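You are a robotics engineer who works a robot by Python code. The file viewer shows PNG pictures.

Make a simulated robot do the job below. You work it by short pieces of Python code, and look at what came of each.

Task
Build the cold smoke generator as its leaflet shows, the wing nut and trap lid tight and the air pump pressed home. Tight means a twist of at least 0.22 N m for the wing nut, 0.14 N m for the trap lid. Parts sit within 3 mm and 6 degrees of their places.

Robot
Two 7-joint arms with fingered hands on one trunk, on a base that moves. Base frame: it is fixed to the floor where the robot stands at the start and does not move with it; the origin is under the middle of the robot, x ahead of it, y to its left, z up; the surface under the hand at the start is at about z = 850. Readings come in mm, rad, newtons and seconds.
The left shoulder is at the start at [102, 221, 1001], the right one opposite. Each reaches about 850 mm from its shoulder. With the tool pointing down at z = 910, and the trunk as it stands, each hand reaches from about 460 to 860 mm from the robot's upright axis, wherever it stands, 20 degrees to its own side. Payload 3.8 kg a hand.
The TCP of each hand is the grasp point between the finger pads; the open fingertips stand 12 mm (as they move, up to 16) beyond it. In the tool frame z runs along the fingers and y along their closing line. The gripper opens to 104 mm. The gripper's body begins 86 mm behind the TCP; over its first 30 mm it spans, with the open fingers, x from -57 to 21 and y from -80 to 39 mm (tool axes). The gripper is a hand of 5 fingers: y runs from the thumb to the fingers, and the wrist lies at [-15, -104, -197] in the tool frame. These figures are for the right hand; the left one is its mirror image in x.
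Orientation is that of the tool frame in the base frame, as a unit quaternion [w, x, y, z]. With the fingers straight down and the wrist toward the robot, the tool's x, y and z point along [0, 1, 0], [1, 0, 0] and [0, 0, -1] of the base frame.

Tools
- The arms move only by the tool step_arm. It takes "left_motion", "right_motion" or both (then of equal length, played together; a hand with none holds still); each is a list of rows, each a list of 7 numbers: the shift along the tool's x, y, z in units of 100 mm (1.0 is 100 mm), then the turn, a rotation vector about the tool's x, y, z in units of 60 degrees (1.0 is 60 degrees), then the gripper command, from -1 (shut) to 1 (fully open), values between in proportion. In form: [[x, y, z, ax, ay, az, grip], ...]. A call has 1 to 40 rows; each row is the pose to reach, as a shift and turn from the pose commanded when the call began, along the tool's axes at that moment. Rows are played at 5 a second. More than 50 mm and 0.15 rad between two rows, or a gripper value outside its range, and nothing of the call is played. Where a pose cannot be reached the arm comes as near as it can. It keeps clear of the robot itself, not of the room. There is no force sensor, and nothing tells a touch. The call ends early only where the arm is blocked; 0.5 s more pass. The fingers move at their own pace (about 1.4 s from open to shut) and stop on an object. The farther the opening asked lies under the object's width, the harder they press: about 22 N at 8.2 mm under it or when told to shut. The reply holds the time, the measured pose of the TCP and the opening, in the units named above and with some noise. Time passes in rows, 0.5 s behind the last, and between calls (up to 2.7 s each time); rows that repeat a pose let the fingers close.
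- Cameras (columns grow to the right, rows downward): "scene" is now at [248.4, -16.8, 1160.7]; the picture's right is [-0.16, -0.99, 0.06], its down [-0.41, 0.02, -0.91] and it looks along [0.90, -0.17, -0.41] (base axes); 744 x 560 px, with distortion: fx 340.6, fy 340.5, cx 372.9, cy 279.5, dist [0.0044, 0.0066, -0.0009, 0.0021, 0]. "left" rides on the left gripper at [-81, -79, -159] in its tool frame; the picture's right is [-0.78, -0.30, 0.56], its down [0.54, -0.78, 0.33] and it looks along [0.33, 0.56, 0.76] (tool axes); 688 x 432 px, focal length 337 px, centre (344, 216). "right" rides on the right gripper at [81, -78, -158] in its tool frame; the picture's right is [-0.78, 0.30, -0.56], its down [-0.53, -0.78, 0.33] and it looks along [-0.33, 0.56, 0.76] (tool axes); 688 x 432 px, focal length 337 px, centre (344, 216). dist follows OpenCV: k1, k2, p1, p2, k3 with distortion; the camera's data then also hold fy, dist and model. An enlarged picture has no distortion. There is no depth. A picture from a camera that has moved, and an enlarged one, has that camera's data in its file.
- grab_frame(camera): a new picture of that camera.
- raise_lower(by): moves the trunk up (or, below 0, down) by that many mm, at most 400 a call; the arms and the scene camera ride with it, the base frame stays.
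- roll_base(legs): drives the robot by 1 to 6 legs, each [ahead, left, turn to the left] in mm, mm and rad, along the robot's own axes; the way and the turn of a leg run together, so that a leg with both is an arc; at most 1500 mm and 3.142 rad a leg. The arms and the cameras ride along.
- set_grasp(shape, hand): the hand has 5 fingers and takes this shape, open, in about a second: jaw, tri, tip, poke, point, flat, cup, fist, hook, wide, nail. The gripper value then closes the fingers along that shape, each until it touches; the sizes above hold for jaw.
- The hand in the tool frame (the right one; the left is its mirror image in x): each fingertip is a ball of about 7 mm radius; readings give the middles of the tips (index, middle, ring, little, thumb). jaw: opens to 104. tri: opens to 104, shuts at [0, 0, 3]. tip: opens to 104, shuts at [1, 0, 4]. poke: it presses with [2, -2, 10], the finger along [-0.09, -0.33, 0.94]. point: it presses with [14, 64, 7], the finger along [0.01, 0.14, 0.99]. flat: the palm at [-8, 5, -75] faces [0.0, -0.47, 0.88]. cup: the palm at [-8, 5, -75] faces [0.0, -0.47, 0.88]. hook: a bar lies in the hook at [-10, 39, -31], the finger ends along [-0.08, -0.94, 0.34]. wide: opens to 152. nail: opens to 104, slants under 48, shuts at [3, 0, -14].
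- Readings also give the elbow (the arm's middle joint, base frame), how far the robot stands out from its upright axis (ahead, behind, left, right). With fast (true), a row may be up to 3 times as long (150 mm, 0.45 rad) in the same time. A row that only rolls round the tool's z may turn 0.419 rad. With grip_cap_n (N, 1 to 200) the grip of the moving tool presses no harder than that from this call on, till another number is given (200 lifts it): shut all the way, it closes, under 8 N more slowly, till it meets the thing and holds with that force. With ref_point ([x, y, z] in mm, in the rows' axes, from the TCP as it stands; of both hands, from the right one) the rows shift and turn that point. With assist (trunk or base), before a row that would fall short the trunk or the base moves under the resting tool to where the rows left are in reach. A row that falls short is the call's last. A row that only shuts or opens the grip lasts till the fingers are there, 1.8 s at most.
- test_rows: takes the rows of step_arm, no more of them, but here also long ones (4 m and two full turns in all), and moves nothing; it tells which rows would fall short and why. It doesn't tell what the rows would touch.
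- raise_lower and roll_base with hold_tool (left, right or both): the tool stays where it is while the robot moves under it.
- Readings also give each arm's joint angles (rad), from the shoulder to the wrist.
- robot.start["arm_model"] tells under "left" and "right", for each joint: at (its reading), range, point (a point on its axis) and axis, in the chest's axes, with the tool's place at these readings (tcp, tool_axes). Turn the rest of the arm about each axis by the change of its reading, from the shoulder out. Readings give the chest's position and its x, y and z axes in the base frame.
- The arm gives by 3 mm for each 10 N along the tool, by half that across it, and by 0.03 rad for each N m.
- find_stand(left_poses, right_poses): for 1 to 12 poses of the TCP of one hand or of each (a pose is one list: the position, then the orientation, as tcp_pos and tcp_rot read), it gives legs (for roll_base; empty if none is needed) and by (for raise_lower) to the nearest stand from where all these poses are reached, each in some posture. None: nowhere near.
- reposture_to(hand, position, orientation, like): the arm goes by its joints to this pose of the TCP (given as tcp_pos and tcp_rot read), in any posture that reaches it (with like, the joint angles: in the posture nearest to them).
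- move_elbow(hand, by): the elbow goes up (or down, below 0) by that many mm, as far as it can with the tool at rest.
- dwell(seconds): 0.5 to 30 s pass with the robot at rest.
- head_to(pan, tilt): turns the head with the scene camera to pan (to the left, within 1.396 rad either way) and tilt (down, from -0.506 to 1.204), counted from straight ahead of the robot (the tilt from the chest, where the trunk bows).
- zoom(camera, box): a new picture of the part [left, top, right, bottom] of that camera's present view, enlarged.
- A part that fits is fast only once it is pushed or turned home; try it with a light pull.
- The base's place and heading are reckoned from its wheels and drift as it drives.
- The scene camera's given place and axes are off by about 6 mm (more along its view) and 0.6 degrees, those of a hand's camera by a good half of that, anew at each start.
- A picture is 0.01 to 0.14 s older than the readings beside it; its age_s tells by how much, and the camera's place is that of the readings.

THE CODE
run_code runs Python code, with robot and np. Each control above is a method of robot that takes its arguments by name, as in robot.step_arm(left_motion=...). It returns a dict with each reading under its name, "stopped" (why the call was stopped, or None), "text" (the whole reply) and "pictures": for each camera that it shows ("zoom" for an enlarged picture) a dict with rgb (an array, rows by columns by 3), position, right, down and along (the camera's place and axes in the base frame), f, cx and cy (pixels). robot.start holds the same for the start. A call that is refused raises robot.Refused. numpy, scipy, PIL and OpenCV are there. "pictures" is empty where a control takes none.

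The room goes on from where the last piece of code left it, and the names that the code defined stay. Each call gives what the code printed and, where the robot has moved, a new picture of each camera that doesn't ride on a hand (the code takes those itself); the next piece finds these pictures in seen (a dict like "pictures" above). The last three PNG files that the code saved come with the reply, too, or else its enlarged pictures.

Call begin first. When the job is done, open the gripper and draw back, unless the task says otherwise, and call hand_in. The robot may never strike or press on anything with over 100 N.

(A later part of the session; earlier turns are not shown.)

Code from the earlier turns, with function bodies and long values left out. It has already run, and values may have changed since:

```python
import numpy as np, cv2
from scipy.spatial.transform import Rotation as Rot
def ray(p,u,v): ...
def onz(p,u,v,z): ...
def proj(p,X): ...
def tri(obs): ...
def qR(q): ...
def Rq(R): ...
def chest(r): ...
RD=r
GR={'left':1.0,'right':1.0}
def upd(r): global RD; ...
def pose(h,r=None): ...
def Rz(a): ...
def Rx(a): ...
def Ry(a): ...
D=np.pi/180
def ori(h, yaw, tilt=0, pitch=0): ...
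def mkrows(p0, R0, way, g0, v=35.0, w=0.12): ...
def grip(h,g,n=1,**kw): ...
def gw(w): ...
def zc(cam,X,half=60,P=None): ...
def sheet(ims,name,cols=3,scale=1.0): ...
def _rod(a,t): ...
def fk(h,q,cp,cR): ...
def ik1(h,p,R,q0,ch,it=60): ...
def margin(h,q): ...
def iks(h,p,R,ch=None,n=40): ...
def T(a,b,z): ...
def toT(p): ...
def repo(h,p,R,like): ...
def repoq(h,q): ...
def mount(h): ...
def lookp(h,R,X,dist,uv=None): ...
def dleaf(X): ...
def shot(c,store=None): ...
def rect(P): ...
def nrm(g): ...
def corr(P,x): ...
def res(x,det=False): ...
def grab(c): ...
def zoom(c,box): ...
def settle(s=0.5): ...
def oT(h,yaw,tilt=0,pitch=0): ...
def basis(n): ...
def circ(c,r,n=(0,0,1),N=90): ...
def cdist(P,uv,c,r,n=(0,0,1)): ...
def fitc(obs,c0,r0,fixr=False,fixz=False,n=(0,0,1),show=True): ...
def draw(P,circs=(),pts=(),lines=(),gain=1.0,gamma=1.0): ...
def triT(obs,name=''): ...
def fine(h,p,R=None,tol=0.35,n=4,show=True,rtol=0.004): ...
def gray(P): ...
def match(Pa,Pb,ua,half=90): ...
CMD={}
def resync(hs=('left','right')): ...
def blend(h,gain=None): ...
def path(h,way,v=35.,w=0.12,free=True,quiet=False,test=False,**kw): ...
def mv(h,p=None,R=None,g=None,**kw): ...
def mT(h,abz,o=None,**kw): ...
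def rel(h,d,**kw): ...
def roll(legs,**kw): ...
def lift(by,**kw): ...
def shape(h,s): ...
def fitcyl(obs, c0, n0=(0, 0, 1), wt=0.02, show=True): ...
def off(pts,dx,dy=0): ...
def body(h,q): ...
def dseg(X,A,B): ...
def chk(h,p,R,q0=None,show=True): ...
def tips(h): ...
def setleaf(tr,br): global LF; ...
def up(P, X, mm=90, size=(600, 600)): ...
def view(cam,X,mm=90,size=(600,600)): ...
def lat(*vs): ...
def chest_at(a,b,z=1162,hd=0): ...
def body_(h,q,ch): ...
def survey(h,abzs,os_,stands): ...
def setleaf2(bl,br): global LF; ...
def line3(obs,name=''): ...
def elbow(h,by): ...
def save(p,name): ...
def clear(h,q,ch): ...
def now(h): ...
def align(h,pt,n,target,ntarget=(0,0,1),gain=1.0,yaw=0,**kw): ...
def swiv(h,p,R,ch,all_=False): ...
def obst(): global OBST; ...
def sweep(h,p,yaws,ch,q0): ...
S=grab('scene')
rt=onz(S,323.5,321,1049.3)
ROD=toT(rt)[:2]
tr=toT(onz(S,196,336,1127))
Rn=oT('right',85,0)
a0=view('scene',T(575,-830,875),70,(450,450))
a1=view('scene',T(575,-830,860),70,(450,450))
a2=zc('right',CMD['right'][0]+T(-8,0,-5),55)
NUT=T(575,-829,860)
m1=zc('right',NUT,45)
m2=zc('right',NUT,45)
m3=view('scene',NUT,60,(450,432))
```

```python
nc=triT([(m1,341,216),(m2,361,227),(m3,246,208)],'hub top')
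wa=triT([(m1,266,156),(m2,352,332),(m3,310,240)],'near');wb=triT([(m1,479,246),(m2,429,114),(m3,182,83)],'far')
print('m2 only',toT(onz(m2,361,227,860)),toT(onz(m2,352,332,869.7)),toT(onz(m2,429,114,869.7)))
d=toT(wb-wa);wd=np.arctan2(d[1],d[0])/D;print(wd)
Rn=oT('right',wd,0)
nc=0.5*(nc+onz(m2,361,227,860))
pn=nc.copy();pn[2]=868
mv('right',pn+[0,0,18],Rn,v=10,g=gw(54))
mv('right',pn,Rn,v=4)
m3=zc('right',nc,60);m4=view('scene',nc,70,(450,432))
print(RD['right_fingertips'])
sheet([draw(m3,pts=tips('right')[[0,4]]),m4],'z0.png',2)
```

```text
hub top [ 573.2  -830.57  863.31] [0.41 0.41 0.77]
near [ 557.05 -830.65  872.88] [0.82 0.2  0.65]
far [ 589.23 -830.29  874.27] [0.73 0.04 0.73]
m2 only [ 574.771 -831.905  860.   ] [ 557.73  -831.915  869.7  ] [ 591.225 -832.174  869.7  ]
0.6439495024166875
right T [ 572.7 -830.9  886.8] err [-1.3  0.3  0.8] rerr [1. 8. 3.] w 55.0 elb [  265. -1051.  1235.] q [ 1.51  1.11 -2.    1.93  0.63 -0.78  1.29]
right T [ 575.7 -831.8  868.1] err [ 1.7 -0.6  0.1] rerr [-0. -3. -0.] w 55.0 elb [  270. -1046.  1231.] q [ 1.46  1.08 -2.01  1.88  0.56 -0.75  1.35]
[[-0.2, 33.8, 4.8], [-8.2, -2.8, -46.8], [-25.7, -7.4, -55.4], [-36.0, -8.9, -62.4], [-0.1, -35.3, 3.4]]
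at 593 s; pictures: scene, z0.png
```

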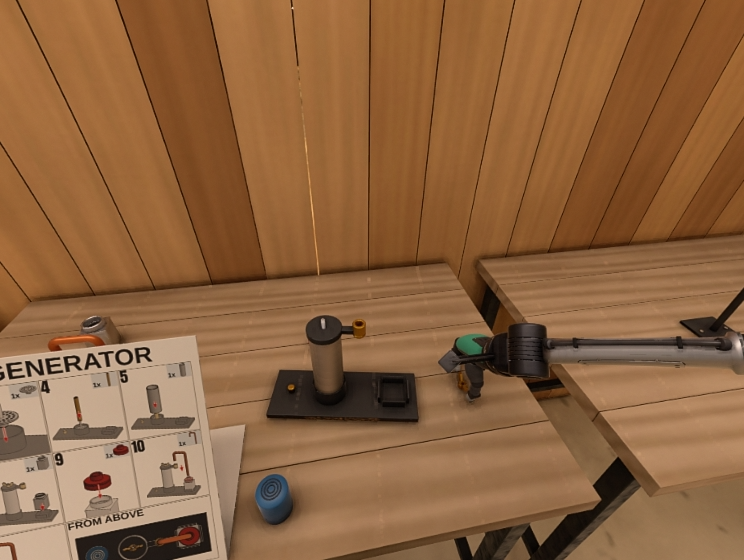

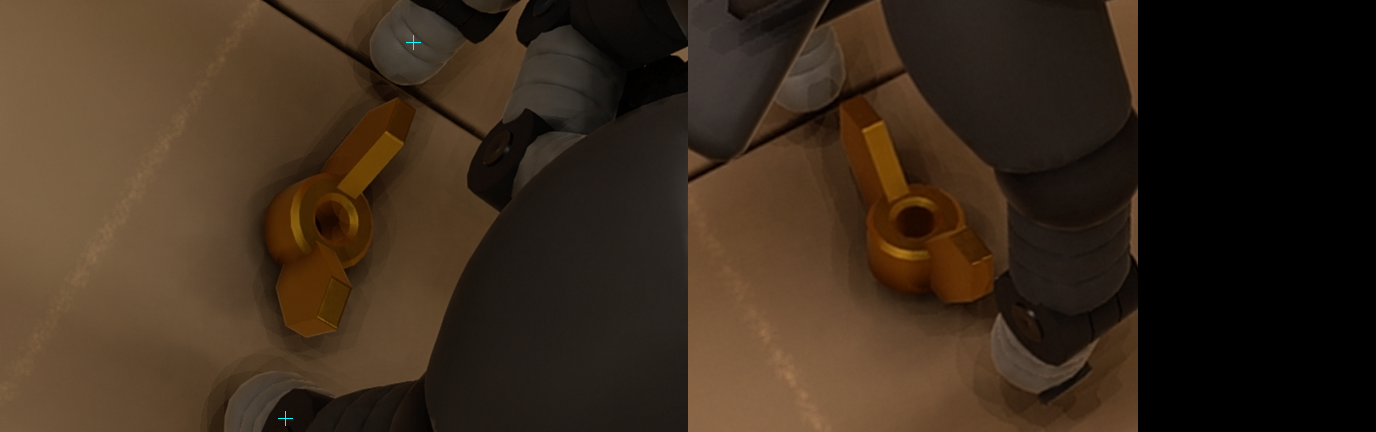

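```python
grip('right',gw(44));grip('right',-1,grip_cap_n=12);grip('right',-1)
m3=zc('right',nc,60);m4=view('scene',nc,70,(450,432))
rel('right',(0,0,20),v=5)
m5=zc('right',nc+[0,0,20],60);m6=view('scene',nc+[0,0,20],70,(450,432))
sheet([m3,m4,m5,m6],'z0.png',2)
```

```text
right w 44.5 [[0.1, 29.0, 4.1], [-8.4, -2.3, -47.5], [-25.3, -6.8, -55.4], [-36.6, -9.3, -61.0], [-0.3, -30.4, 2.9]] [806.4, -611.1, 868.2]
right w 36.4 [[-0.7, 24.2, 4.0], [-9.4, -3.6, -52.9], [-24.6, -7.2, -60.7], [-35.7, -7.4, -66.9], [0.0, -24.8, 2.9]] [806.4, -611.1, 868.1]
right w 36.4 [[-0.7, 24.2, 4.0], [-9.0, -2.4, -57.3], [-26.1, -6.0, -63.9], [-36.4, -5.6, -70.4], [0.0, -24.8, 2.9]] [806.4, -611.0, 868.1]
right T [ 574.1 -832.   887.5] err [-0.2 -0.7 -0.5] rerr [-0. -2. -0.] w 36.4 elb [  265. -1054.  1242.] q [ 1.5   1.11 -2.    1.92  0.61 -0.78  1.3 ]
at 597 s; pictures: scene, z0.png
```

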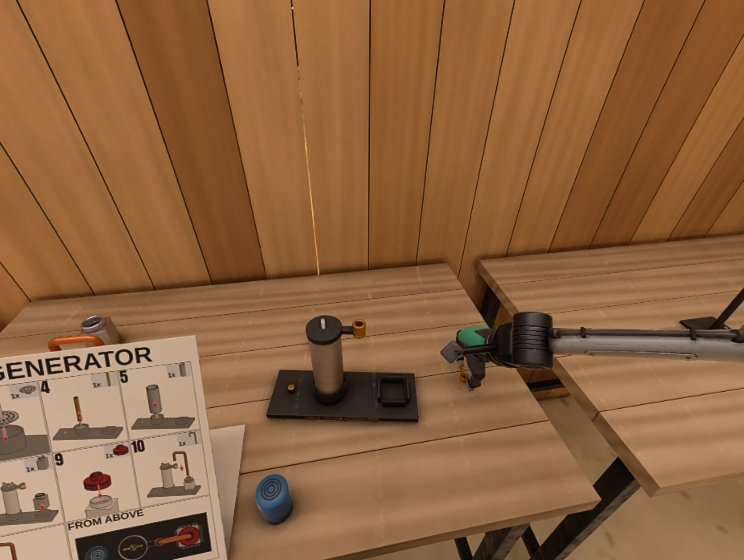

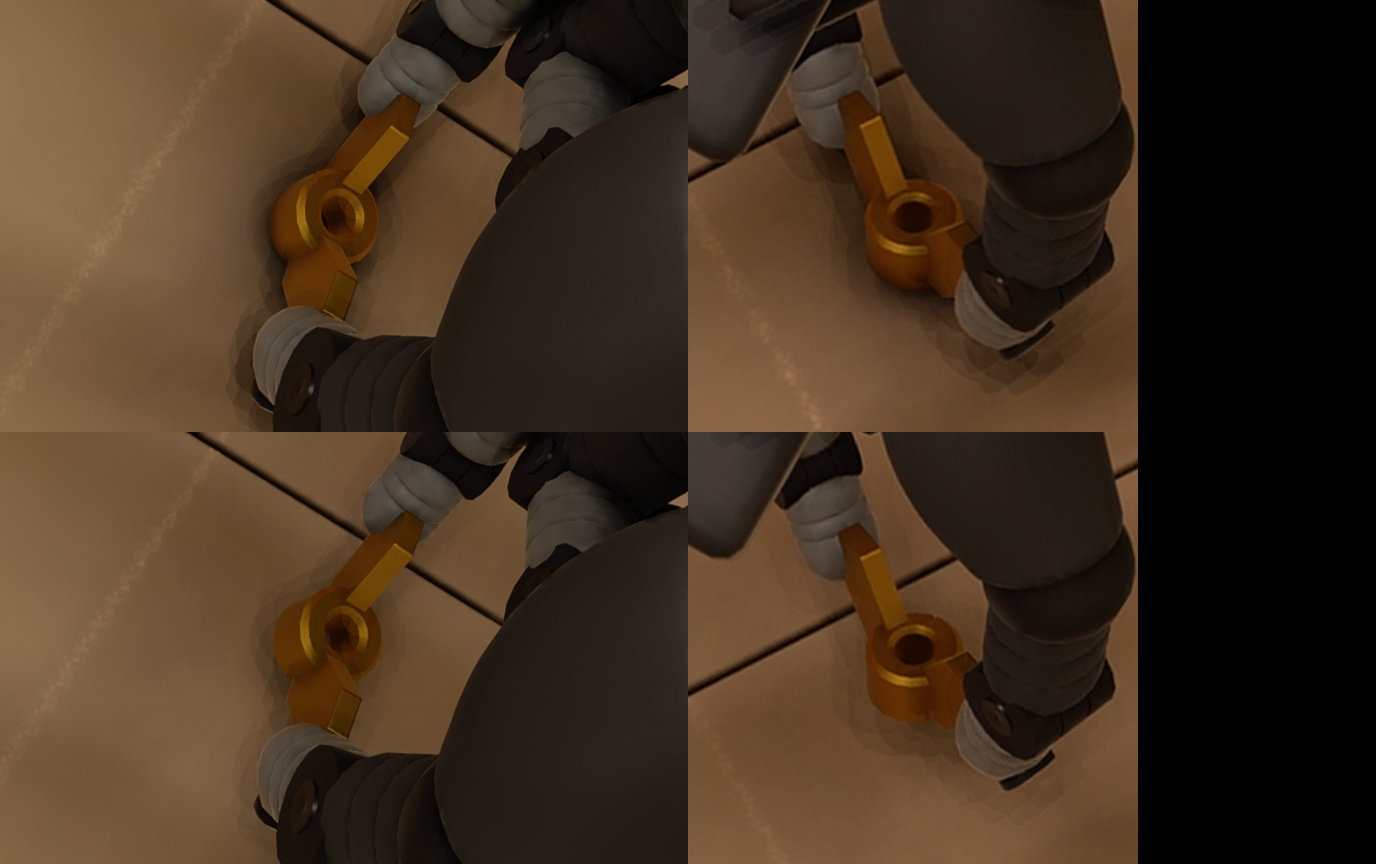

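```python
rel('right',(0,0,240),v=25)
R=oT('left',-35,40);p=lookp('left',R,T(*ROD,1050),340,(518,190));print(toT(p));chk('left',p,R)
mv('left',p+[0,0,180],R);mv('left',p,R,v=20);now('left')
mT('right',(ROD[0],ROD[1]-100,1130),oT('right',60,0),w=0.1)
mT('right',(*ROD,1120),oT('right',130,0),w=0.1)
mT('right',(*ROD,1079.5),v=10);now('right');settle()
upd(robot.head_to(pan=0,tilt=0.6));settle()
X=T(*ROD,1058)
V1=view('scene',X,70);V2=view('left',X,70)
sheet([V1,V2],'z0.png',2)
```

```text
right T [ 575.5 -832.  1126.5] err [ 1.2 -0.5 -1.4] rerr [-0. -2. -0.] w 34.8 elb [  226. -1072.  1306.] q [ 1.96  1.25 -1.79  2.09  1.23 -1.18  0.9 ]
[ 641.933 -391.122 1091.461]
ik True [ 1.11  0.8  -0.84  1.22  1.92 -1.32 -0.15] m 0.69 elb [ 315. -165. 1181.] wr [ 636. -218. 1233.] leaf (41, 'fore') {'tube': (157, 'tips'), 'rod': (174, 'tips'), 'sock': (219, 'tips')}
left T [ 641.8 -389.8 1270.7] err [-0.2  1.3 -0.8] rerr [0. 6. 2.] w 75.8 elb [ 345. -182. 1259.] q [ 1.46  0.73 -0.8   1.11  1.91 -1.57  0.08]
left T [ 639.8 -392.1 1090. ] err [-2.2 -0.9 -1.5] rerr [-1.  3.  2.] w 75.8 elb [ 315. -164. 1180.] q [ 1.09  0.81 -0.82  1.24  1.91 -1.32 -0.14]
   clear ((39, 'fore'), (158, 'tips', 'tube'))
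right T [ 586.8 -676.6 1129.7] err [ 0.9 -0.2 -0.3] rerr [1. 2. 2.] w 34.5 elb [  316. -1008.  1311.] q [ 1.82  0.88 -1.67  1.77  1.84 -0.98 -0.2 ]
right T [ 585.7 -575.  1120.3] err [-0.2  1.4  0.3] rerr [4. 3. 4.] w 34.5 elb [ 402. -845. 1283.] q [ 1.65  0.25 -1.48  0.99  2.2  -1.63 -1.48]
right T [ 585.8 -578.1 1077.6] err [-0.2 -1.7 -1.9] rerr [ 3.  0. -1.] w 34.5 elb [ 400. -846. 1265.] q [ 1.6   0.25 -1.53  1.    2.19 -1.57 -1.52]
   clear ((107, 'palm'), (27, 'tips', 'rod'))
at 612 s; pictures: scene, z0.png
```

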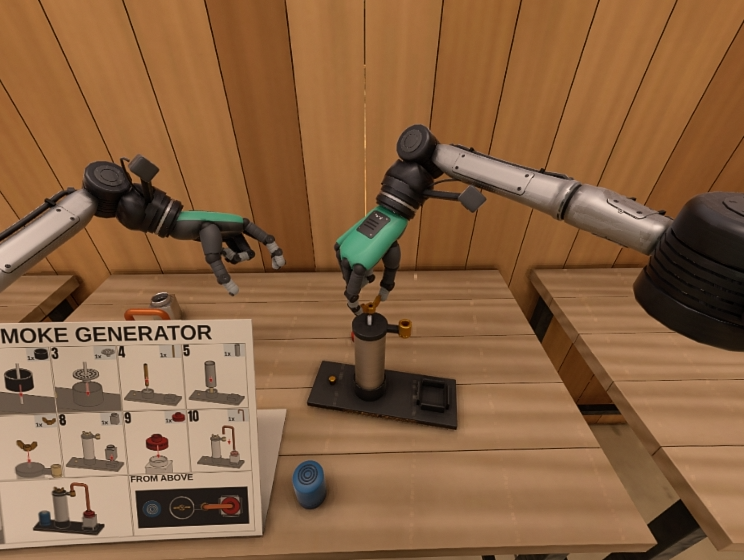

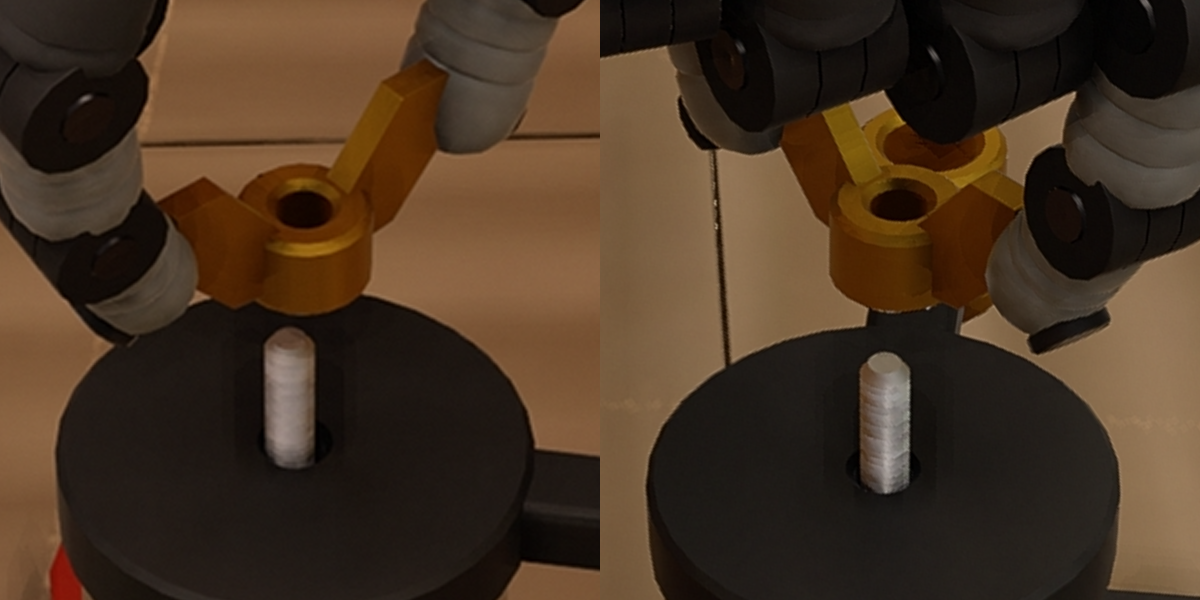

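```python
ht=triT([(V1,305,203),(V2,299,199)],'hub top');hb=triT([(V1,304,272),(V2,298,270)],'hub bottom');rt=triT([(V1,289,339),(V2,283,363)],'rod tip')
d=toT(rt-(ht+hb)/2);print(d,toT(rt-hb))
elbow('left',70);now('left')
rel('right',(d[0],d[1],rt[2]-hb[2]+3),v=4)
settle()
X=T(*ROD,1052)
V1=view('scene',X,70);V2=view('left',X,70)
sheet([V1,V2],'z0.png',2)
```

```text
hub top [ 586.22 -576.86 1072.42] [0.27 0.27]
hub bottom [ 586.2  -576.86 1062.1 ] [0.05 0.05]
rod tip [ 588.1  -575.09 1049.81] [0.06 0.06]
[  1.888   1.766 -17.447] [  1.894   1.767 -12.291]
left elbow [ 314. -144. 1244.] [1.471, 0.922, -1.463, 1.236, 2.33, -1.114, -0.269] [ 0.1 -0.4  0.2]
   clear ((71, 'fore'), (159, 'tips', 'tube'))
right T [ 588.9 -574.8 1071.1] err [1.  0.2 1.3] rerr [ 3.  0. -1.] w 34.5 elb [ 403. -846. 1261.] q [ 1.58  0.24 -1.53  0.98  2.18 -1.56 -1.53]
at 615 s; pictures: scene, z0.png
```

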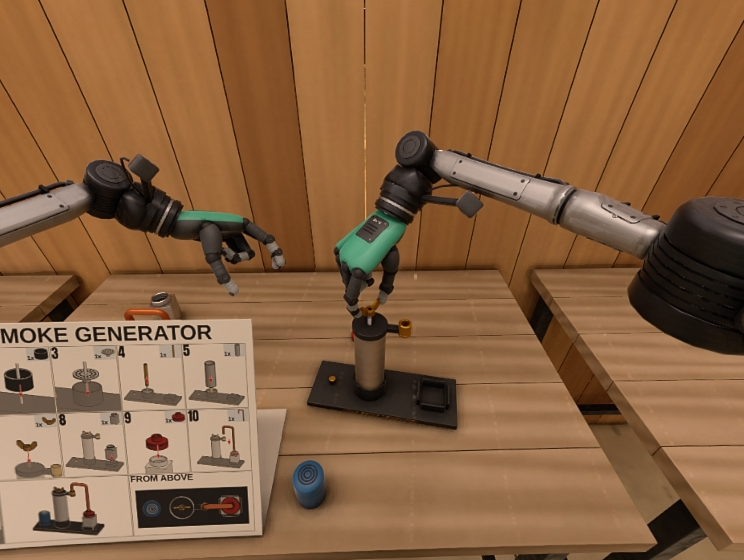

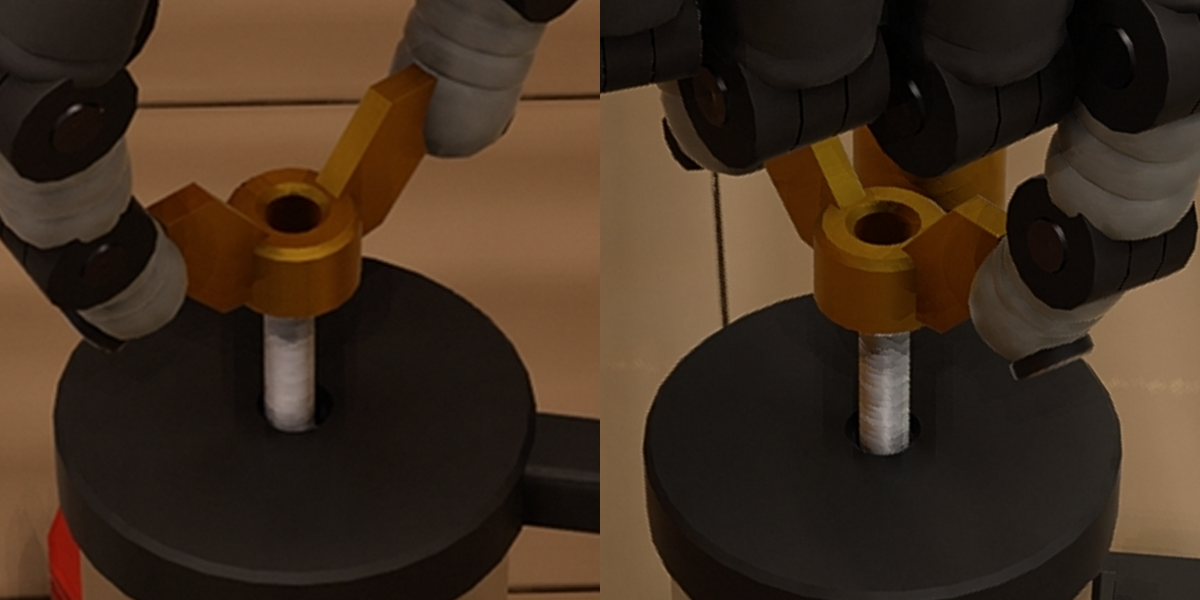

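```python
def track(Va,ua,Vb,half=45):
    return match(Va,Vb,np.array(ua,float),half)
rel('right',(0,0.5,0),free=False,quiet=True)
Va=view('scene',X,70);ims=[]
for k in range(5):
    rel('right',(0,0,-2),free=False,quiet=True)
    Vb=view('scene',X,70);u=track(Va,(292,215),Vb);ur=track(Va,(290,500),Vb)
    print('cmd',round(CMD['right'][0][2],1),'meas',pose('right')[0][2],'nut px',(u-[292,215]).round(1),'dz %.1f'%(-(u[1]-215)/6.6),'cap px',(ur-[290,500]).round(1),RD['right_fingertips'][0],RD['right_fingertips'][4])
    ims.append(Vb)
    if 2*(k+1)-(u[1]-215)/6.6>2.5: break
V2=view('left',X,70)
sheet([ims[-1],V2],'z0.png',2)
```

```text
cmd 1068.1 meas 1069.2 nut px [-1.8 13.9] dz -2.1 cap px [61.4 14.6] [-0.7, 24.2, 4.0] [-0.9, -24.9, 2.6]
cmd 1066.1 meas 1067.1 nut px [-2.5 26.7] dz -4.0 cap px [46.4 21. ] [-0.7, 24.2, 4.0] [-0.9, -24.9, 2.6]
cmd 1064.1 meas 1065.3 nut px [-2.7 40. ] dz -6.1 cap px [50.9 15.9] [-0.7, 24.2, 4.0] [-0.9, -24.9, 2.6]
cmd 1062.1 meas 1062.3 nut px [-1.7 51.9] dz -7.9 cap px [44.3 19.2] [-0.7, 24.2, 4.0] [-0.9, -24.9, 2.6]
cmd 1060.1 meas 1060.4 nut px [-1.2 64.9] dz -9.8 cap px [39.4 21.3] [-0.7, 24.2, 4.0] [-0.9, -24.9, 2.6]
at 619 s; pictures: scene, z0.png
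```

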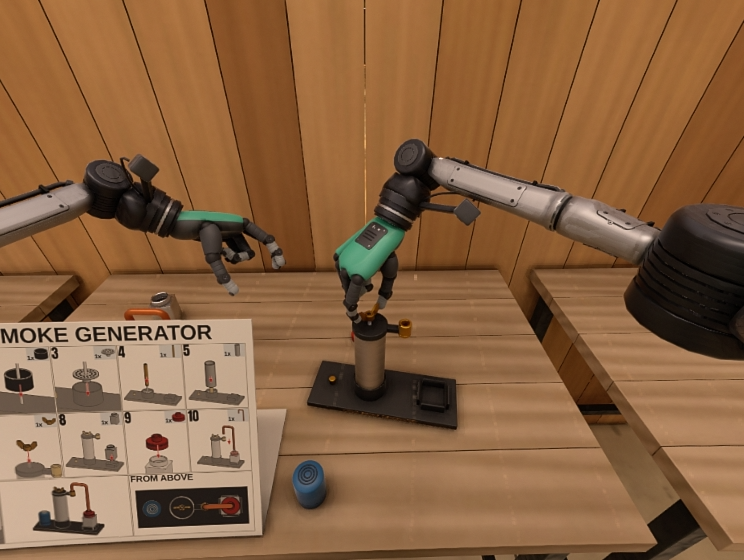

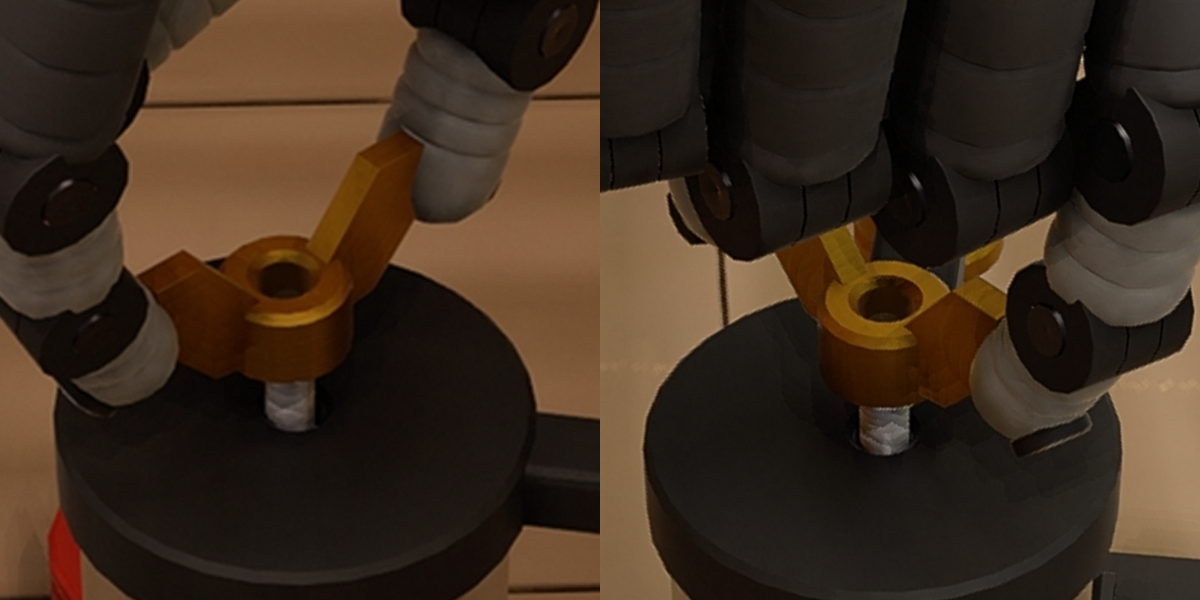

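```python
Va=view('scene',X,70);tot=0
for k in range(7):
    rel('right',(0,0,-1.5),free=False,quiet=True);tot+=1.5
    Vb=view('scene',X,70);u=track(Va,(285,310),Vb,50)
    print('cmd',round(CMD['right'][0][2],1),'meas',pose('right')[0][2],'nut px',(u-[285,310]).round(1),'dz %.1f'%(-(u[1]-310)/6.5),RD['right_fingertips'][0],RD['right_fingertips'][4])
    if tot-(u[1]-310)/6.5>1.3: break
V2=view('left',X,70)
sheet([Vb,V2],'z0.png',2)
```

```text
cmd 1058.6 meas 1058.8 nut px [-0.1  8.4] dz -1.3 [-0.7, 24.2, 4.0] [-0.9, -24.9, 2.6]
cmd 1057.1 meas 1057.1 nut px [ 1.7 23. ] dz -3.5 [-0.7, 24.2, 4.0] [-0.6, -25.3, 2.8]
cmd 1055.6 meas 1057.1 nut px [ 4.6 31.1] dz -4.8 [-0.7, 24.2, 4.0] [-0.6, -25.3, 2.8]
cmd 1054.1 meas 1054.0 nut px [-168.7  106. ] dz -16.3 [-0.7, 24.2, 4.0] [-0.6, -25.3, 2.8]
cmd 1052.6 meas 1053.5 nut px [-173.7  107.5] dz -16.5 [-0.7, 24.2, 4.0] [-0.2, -25.9, 2.9]
cmd 1051.1 meas 1053.8 nut px [-174.7  110.1] dz -16.9 [-0.7, 24.2, 4.0] [-0.2, -25.9, 2.9]
cmd 1049.6 meas 1053.4 nut px [-171.6  114. ] dz -17.5 [-0.7, 24.2, 4.0] [-0.2, -25.9, 2.9]
at 622 s; pictures: scene, z0.png
```

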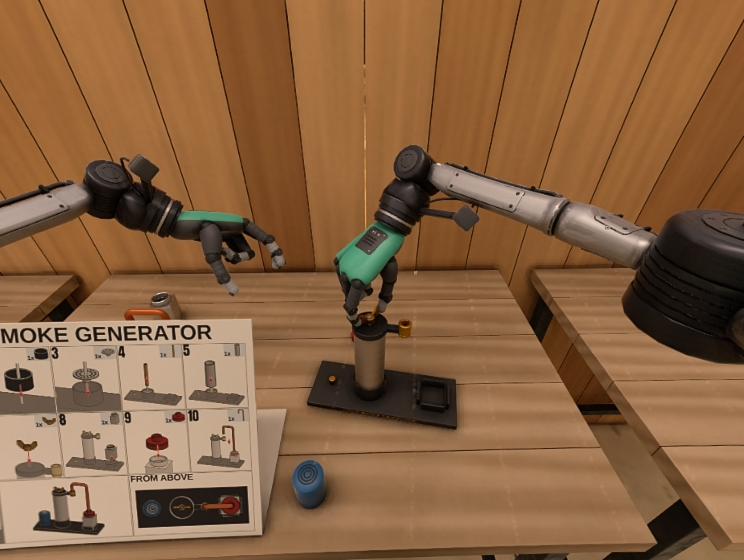

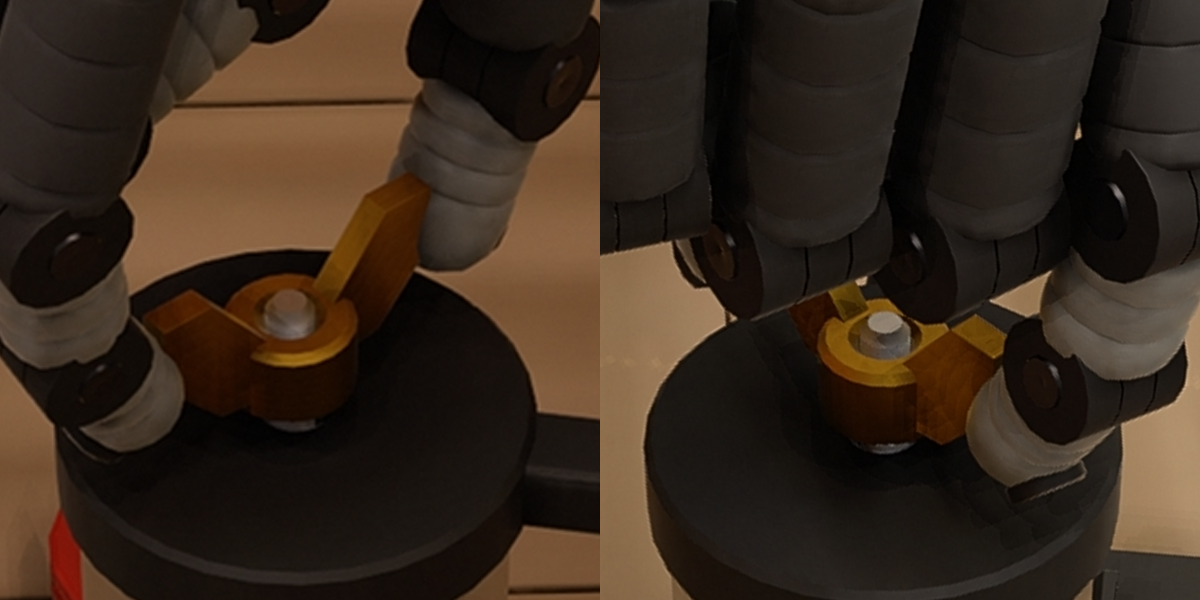

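```python
def yawof(h,R=None):
    y=toT((CMD[h][1] if R is None else R)[:,1]);return np.arctan2(y[1],y[0])/D
def turn(h,deg,dz=0,c=None,w=0.08,**kw):
    p,R,_=CMD[h];c=p.copy() if c is None else np.array(c);n=max(1,int(np.ceil(abs(deg*D)/w)))
    way=[]
    for i in range(1,n+1):
        dR=Rz(deg*D*i/n);q=c+dR@(p-c);q[2]=p[2]+dz*i/n;way.append((q,dR@R,GR[h]))
    return path(h,way,w=w*1.01,free=False,**kw)
rel('right',(0,0,2.8),free=False)
Xc=T(ROD[0]-5,ROD[1]-20,1042)
ims=[view('scene',Xc,90,(500,400))]
for k in range(4):
    turn('right',-45,-0.35)
    ims.append(view('scene',Xc,90,(500,400)))
    print(round(yawof('right')),RD['right_fingertips'][0],RD['right_fingertips'][4]);now('right')
ims.append(view('left',Xc,90,(500,400)))
sheet(ims,'z0.png',3)
```

```text
right T [ 586.2 -574.5 1054.2] err [-1.8 -0.   1.8] rerr [ 2. -2. -1.] w 35.1 elb [ 400. -843. 1252.] q [ 1.55  0.24 -1.52  0.98  2.16 -1.54 -1.55]
right T [ 585.9 -574.8 1054. ] err [-2.1 -0.3  2. ] rerr [-2.  1.  4.] w 34.8 elb [ 380. -928. 1271.] q [ 1.64  0.54 -1.65  1.49  1.99 -0.97 -0.67]
85 [-0.7, 24.2, 4.0] [-1.5, -26.0, 3.6]
   clear ((124, 'palm'), (6, 'tips', 'tube'))
right T [ 587.1 -574.4 1053. ] err [-0.9  0.   1.3] rerr [-0. -1.  0.] w 34.1 elb [ 367. -938. 1324.] q [ 1.83  0.58 -1.89  1.8   1.31 -0.79  0.69]
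40 [-0.7, 24.2, 4.0] [-0.1, -26.8, 3.3]
   clear ((128, 'cam'), (5, 'tips', 'tube'))
right T [ 587.1 -574.5 1052.8] err [-1.  -0.1  1.5] rerr [ 0. -1. -2.] w 34.2 elb [ 389. -888. 1334.] q [ 1.83  0.38 -1.88  1.8   1.06 -1.29  1.64]
-5 [-0.7, 24.2, 4.0] [-0.1, -26.8, 3.3]
   clear ((73, 'cam'), (7, 'tips', 'tube'))
right T [ 587.4 -574.1 1050.8] err [-0.6  0.3 -0.2] rerr [-0.  2.  4.] w 33.9 elb [ 403. -806. 1317.] q [ 1.77  0.11 -1.84  1.49  1.24 -1.73  2.22]
-50 [-0.4, 24.9, 4.1] [0.0, -24.1, 2.7]
   clear ((80, 'flange'), (3, 'tips', 'tube'))
at 632 s; pictures: scene, z0.png
```

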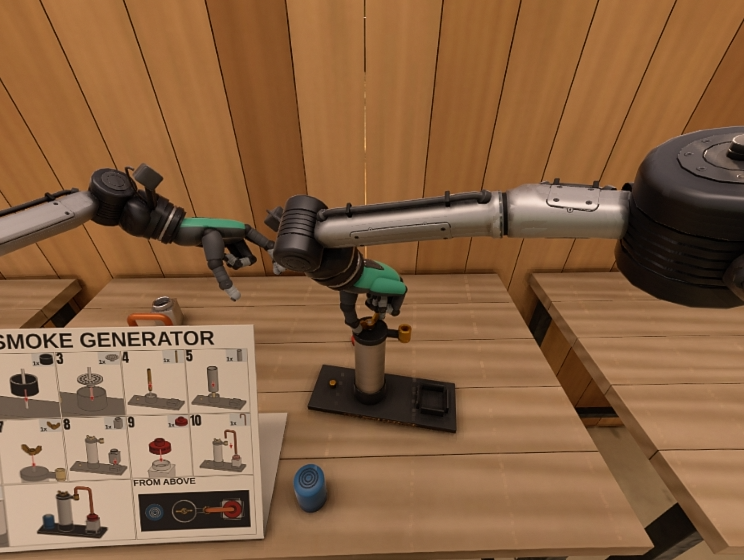

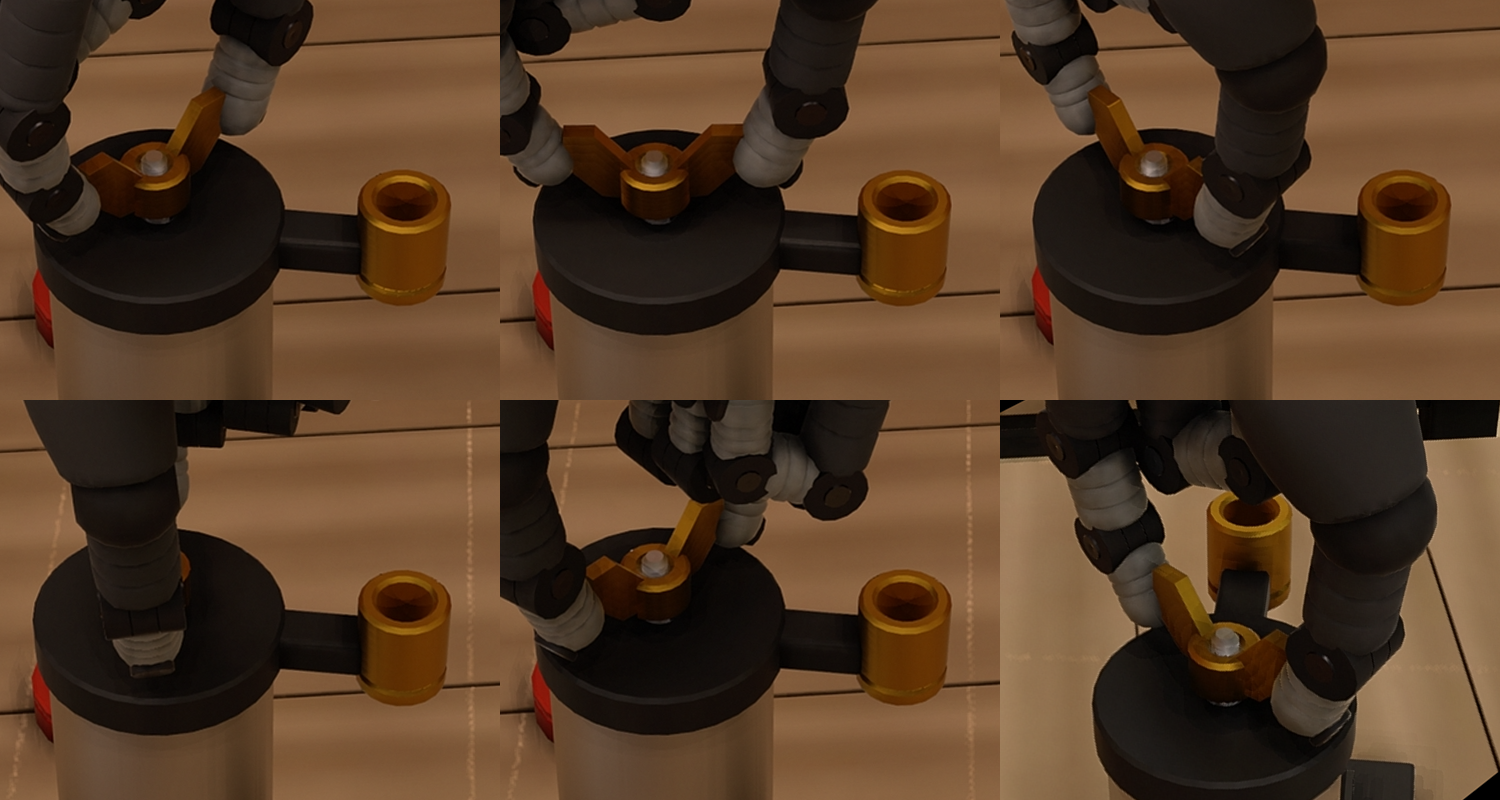

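```python
def rewind(h,deg,wopen,up=12,zg=None):
    grip(h,gw(wopen))
    p=CMD[h][0].copy()
    rel(h,(0,0,up),v=8,quiet=True,free=False)
    turn(h,deg,w=0.14,quiet=True)
    if zg is not None: p[2]=zg
    mv(h,p,v=5,free=False)
grip('right',gw(54));rel('right',(0,0,25),v=8,free=False)
turn('right',180,w=0.14)
X=T(*ROD,1045)
N0=view('scene',X,60);N1=view('left',X,60)
sheet([N0,N1],'z0.png',2)
```

```text
right w 53.5 [[-0.1, 33.9, 4.4], [-8.9, -3.4, -46.7], [-24.7, -7.9, -57.1], [-35.9, -7.9, -61.7], [0.5, -34.7, 3.3]] [737.8, -361.8, 1051.7]
right T [ 589.2 -573.7 1076.6] err [1.2 0.8 0.6] rerr [-2. -0.  2.] w 53.7 elb [ 400. -810. 1330.] q [ 1.8   0.12 -1.8   1.49  1.26 -1.77  2.18]
right T [ 587.1 -573.7 1076.1] err [-0.9  0.8  0.1] rerr [ 8. -1.  4.] w 53.7 elb [ 403. -844. 1259.] q [ 1.56  0.24 -1.48  0.98  2.14 -1.58 -1.52]
at 640 s; pictures: scene, z0.png
```

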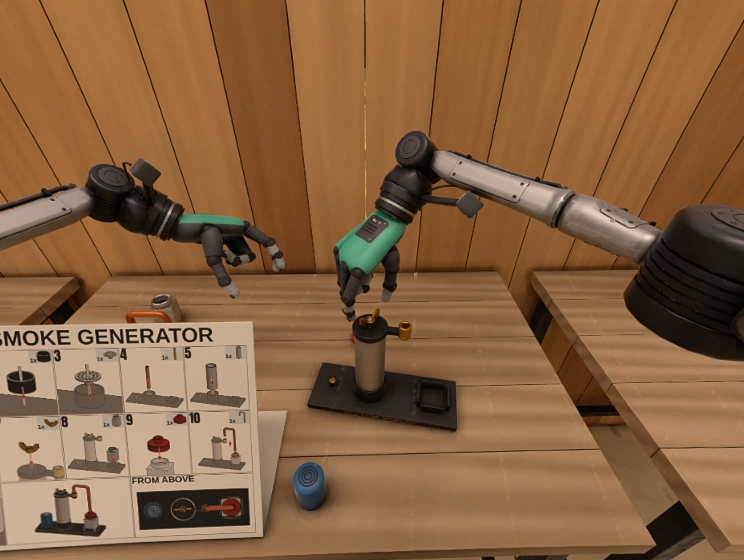

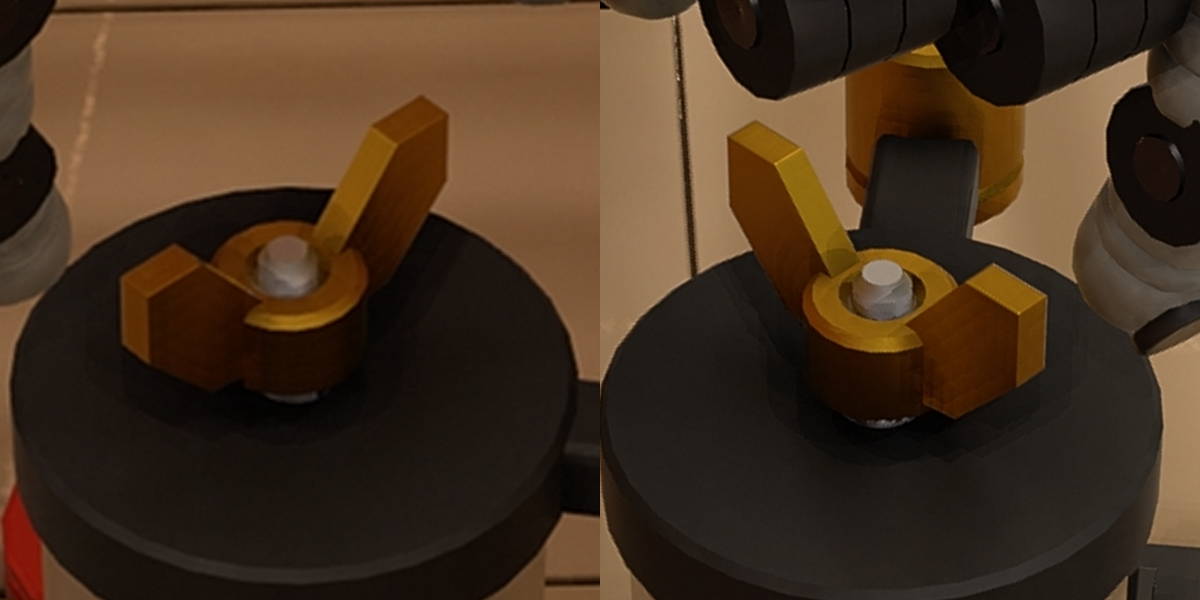

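```python
rt=triT([(N0,287,249),(N1,282,273)],'rod tip');ht=triT([(N0,290,271),(N1,282,296)],'hub top')
wa=triT([(N0,161,270),(N1,407,288)],'near');wb=triT([(N0,409,117),(N1,167,143)],'far')
d=toT(wa-wb);print(np.arctan2(d[1],d[0])/D,yawof('right'),toT((wa+wb)/2-ht))
cpc,_=fitc([(N0,[(11,385),(579,385),(290,187),(295,583)]),(N1,[(1,405),(564,420),(280,598)])],ht-[0,0,15],28.8,fixr=True)
```

```text
rod tip [ 587.96 -575.03 1049.87] [0.2 0.2]
hub top [ 587.99 -575.29 1046.79] [0.26 0.26]
near [ 576.83 -562.73 1057.37] [0.26 0.26]
far [ 598.85 -587.19 1057.54] [0.39 0.39]
131.99748035934897 130.02839096709278 [-0.151  0.329 10.662]
circle T [ 587.82 -575.88 1032.34] dia 57.60 rms 0.11
at 640 s; pictures: none, as the robot has not moved
```

```python
def stroke(zg,dz,deg=-180,cap=12,parts=2):
    mv('right',np.r_[CMD['right'][0][:2],zg],v=6,free=False,quiet=True)
    grip('right',gw(44));grip('right',-1,grip_cap_n=cap)
    ims=[view('scene',Xc,90,(500,400))]
    rel('right',(0,0,-1),free=False,quiet=True)
    for k in range(parts):
        turn('right',deg/parts,dz/parts)
        ims.append(view('scene',Xc,90,(500,400)))
    print(RD['right_fingertips'][0],RD['right_fingertips'][4])
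    return ims
def back(deg=180):
    grip('right',gw(54));rel('right',(0,0,22),v=8,free=False,quiet=True)
    turn('right',deg,w=0.14,quiet=True)
    return view('scene',T(*ROD,1045),60),view('left',T(*ROD,1045),60)
ims=stroke(1054.0,-1.0)
N0,N1=back()
sheet(ims,'z0.png',3);sheet([N0,N1],'z1.png',2)
```

```text
right w 44.6 [[0.0, 29.4, 4.0], [-8.8, -3.7, -46.8], [-24.6, -7.0, -54.5], [-37.3, -8.2, -60.8], [0.6, -30.5, 2.6]] [737.7, -362.1, 1055.8]
right w 37.6 [[0.1, 25.8, 2.9], [-8.1, -3.8, -54.5], [-24.6, -6.6, -61.1], [-36.0, -7.8, -66.5], [0.2, -25.4, 2.7]] [737.7, -362.1, 1055.6]
right T [ 587.6 -574.8 1054.5] err [-0.4 -0.4  2. ] rerr [ 9.  2. -2.] w 35.2 elb [ 367. -939. 1316.] q [ 1.81  0.58 -1.87  1.8   1.31 -0.8   0.68]
right T [ 587.1 -574.8 1054.2] err [-1.  -0.4  2.2] rerr [ 1. -4.  2.] w 35.2 elb [ 403. -811. 1315.] q [ 1.76  0.12 -1.83  1.49  1.23 -1.74  2.21]
[0.1, 24.3, 3.8] [0.3, -24.7, 2.7]
right w 53.6 [[0.1, 34.0, 4.0], [-7.9, -3.9, -47.7], [-24.6, -5.5, -58.1], [-36.1, -8.7, -63.8], [0.7, -34.7, 2.7]] [737.1, -362.7, 1052.3]
at 661 s; pictures: scene, z0.png, z1.png
```

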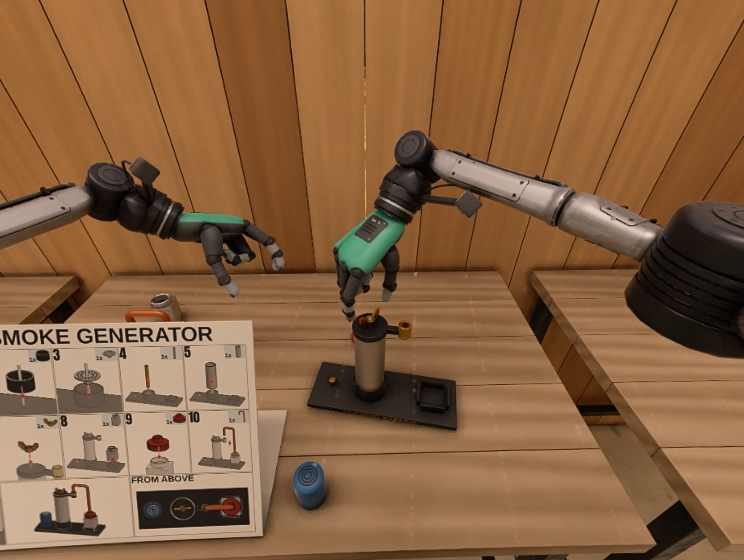

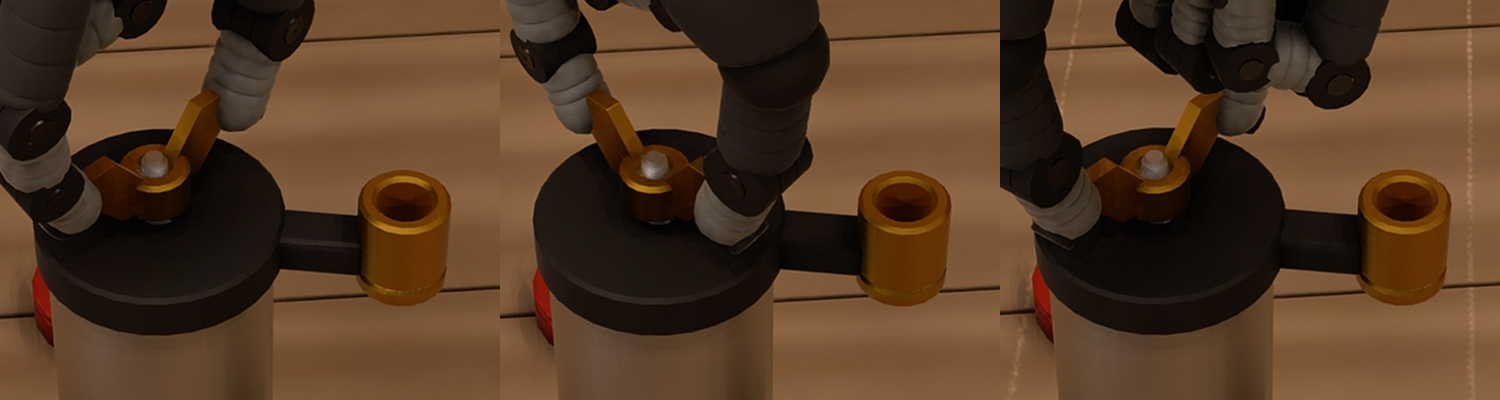

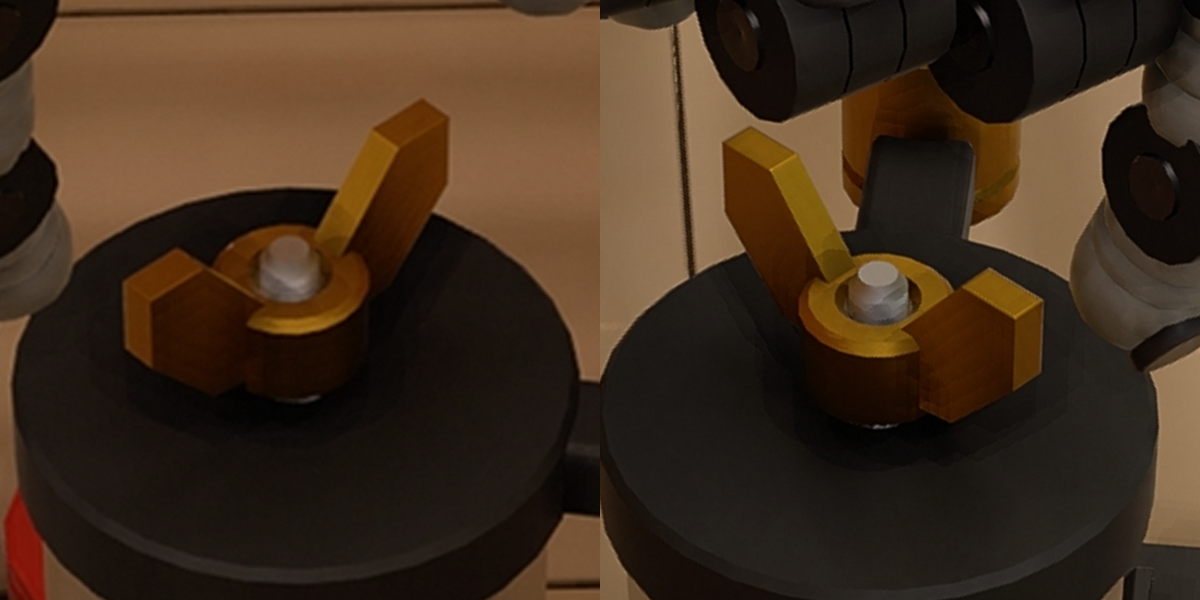

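```python
def brass(P):
    r=P['rgb'].astype(float);return ((r[...,0]>1.25*r[...,1]-5)&(r[...,2]<0.33*r[...,0])&(r[...,0]>45)).astype(np.float32)
NB=[265,235,385,310]
def nutpic(): 
    return zoom('right',NBOX)
def refs():
    return dict(sock=view('scene',T(ROD[0]-10,ROD[1]-56,1040),50,(300,300)),hold=view('scene',T(ROD[0]-22,ROD[1]-122,875),120,(400,400)))
REF=refs()
def moved():
    c=refs();a=match(REF['sock'],c['sock'],np.array([165.,150.]),50)-[165,150];b=match(REF['hold'],c['hold'],np.array([230.,230.]),110)-[230,230]
    return (a/6).round(1),(b/3.33).round(1)
P=grab('right');c=proj(P,pose('right')[0]+[0,0,-5])[0];NBOX=[c[0]-80,c[1]-55,c[0]+80,c[1]+55]
def stroke2(zg,dz=-0.5,cap=12,parts=4,deg=-180):
    mv('right',np.r_[CMD['right'][0][:2],zg],v=6,free=False,quiet=True)
    for g_,kw in [(gw(44),{}),(-1,dict(grip_cap_n=cap))]:
        upd(robot.step_arm(right_motion=[[0,0,0,0,0,0,g_]],**kw));GR['right']=g_
    rel('right',(0,0,-0.7),free=False,quiet=True);settle()
    A=nutpic();mA=brass(A);ims=[A];done=0
    ys,xs=np.nonzero(mA[:200]);top=np.array([xs[ys<ys.min()+25].mean(),ys.min()+30.])
    for k in range(parts):
        turn('right',deg/parts,dz/parts,quiet=True);done+=deg/parts
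        B=nutpic();ims.append(B)
        a=dict(rgb=np.dstack([cv2.GaussianBlur(mA,(0,0),2)*255]*3));b=dict(rgb=np.dstack([cv2.GaussianBlur(brass(B),(0,0),2)*255]*3))
        x0,y0=int(top[0])-70,max(0,int(top[1])-60)
        sh=match(dict(rgb=a['rgb'][y0:y0+140,x0:x0+140]),dict(rgb=b['rgb'][y0:y0+140,x0:x0+140]),np.array([70.,60.]),38)-[70,60]
        m=moved();p1,R1_=pose('right');er=toT(Rot.from_matrix(R1_@CMD['right'][1].T).as_rotvec())
        print(' yaw',round(yawof('right')),'wing px',sh.round(1),'sock',m[0],'plate',m[1],'w',RD['right_gripper_width'],'rz %.0f'%(er[2]*1000),'dz %.1f'%(p1[2]-CMD['right'][0][2]))
        if np.linalg.norm(sh)>14 or np.linalg.norm(m[0])>2 or np.linalg.norm(m[1])>2: return ims,done,True
    return ims,done,False
ims,done,flag=stroke2(1053.3)
sheet(ims,'z0.png',3,0.7)
```

```text
yaw 85 wing px [ 13.2 -10.6] sock [-0.3  0. ] plate [-0.2  0.1] w 35.2 rz 2 dz 1.2
at 668 s; pictures: scene, z0.png
```

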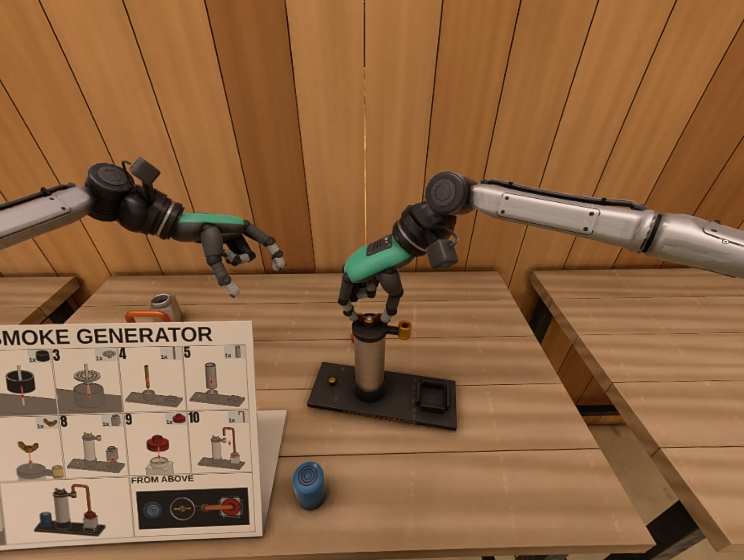

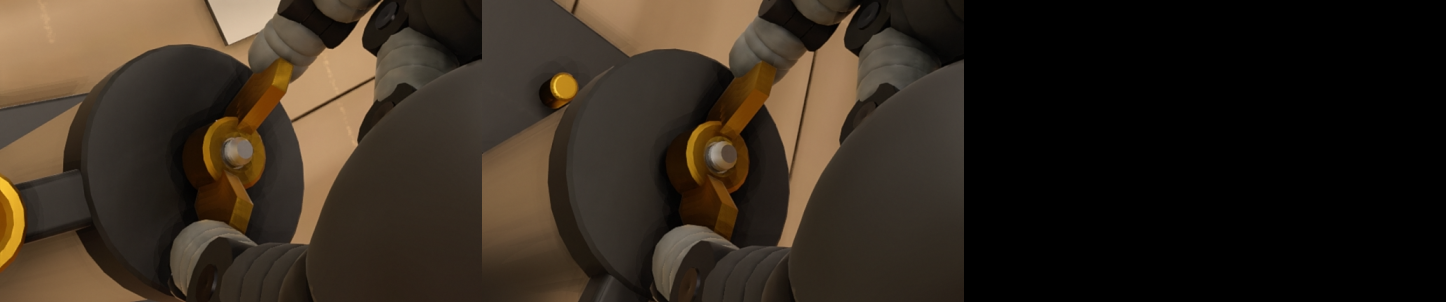

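```python
def nutang(P):
    r=cv2.GaussianBlur(P['rgb'].astype(np.float32),(0,0),1.2);m=(((r[...,0]-r[...,2])/(r[...,0]+r[...,2]+6))>0.6).astype(np.uint8)
    m[:,:235]=0;m[:,450:]=0
    m=cv2.morphologyEx(m,cv2.MORPH_CLOSE,np.ones((9,9)))
    n,lab,st,cen=cv2.connectedComponentsWithStats(m)
    keep=[i for i in range(1,n) if st[i,4]>800];m=np.isin(lab,keep)
    ys,xs=np.nonzero(m);C=np.cov(xs,ys);return 0.5*np.degrees(np.arctan2(2*C[0,1],C[1,1]-C[0,0])),xs.mean(),ys.mean(),len(xs)
print([np.round(nutang(x),1) for x in ims])
def cont(deg,parts,dz,a0=None,lim=3.5):
    ims=[];done=0
    for k in range(parts):
        turn('right',deg/parts,dz/parts,quiet=True);done+=deg/parts
        B=nutpic();ims.append(B);a=nutang(B)
        m=moved();p1,R1_=pose('right');er=toT(Rot.from_matrix(R1_@CMD['right'][1].T).as_rotvec())
        print(' yaw',round(yawof('right')),'nut',np.round(a,1),'sock',m[0],'plate',m[1],'w',RD['right_gripper_width'],'rz %.0f'%(er[2]*1000),'dz %.1f'%(p1[2]-CMD['right'][0][2]))
        if abs(a[0]-a0)>lim or np.linalg.norm(m[0])>2 or np.linalg.norm(m[1])>2: return ims,True
    return ims,False
i2,flag=cont(-135,3,-0.4,nutang(ims[0])[0])
sheet(ims+i2,'z0.png',3,0.7)
```

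```text
[array([  -22.9,   334.4,   213.1, 16323. ]), array([  -21.5,   337.5,   219.7, 17001. ])]
 yaw 40 nut [  -16.1   334.3   206.  18109. ] sock [-0.1  0.1] plate [-0.   0.2] w 35.2 rz 0 dz 0.9
at 670 s; pictures: scene, z0.png
```

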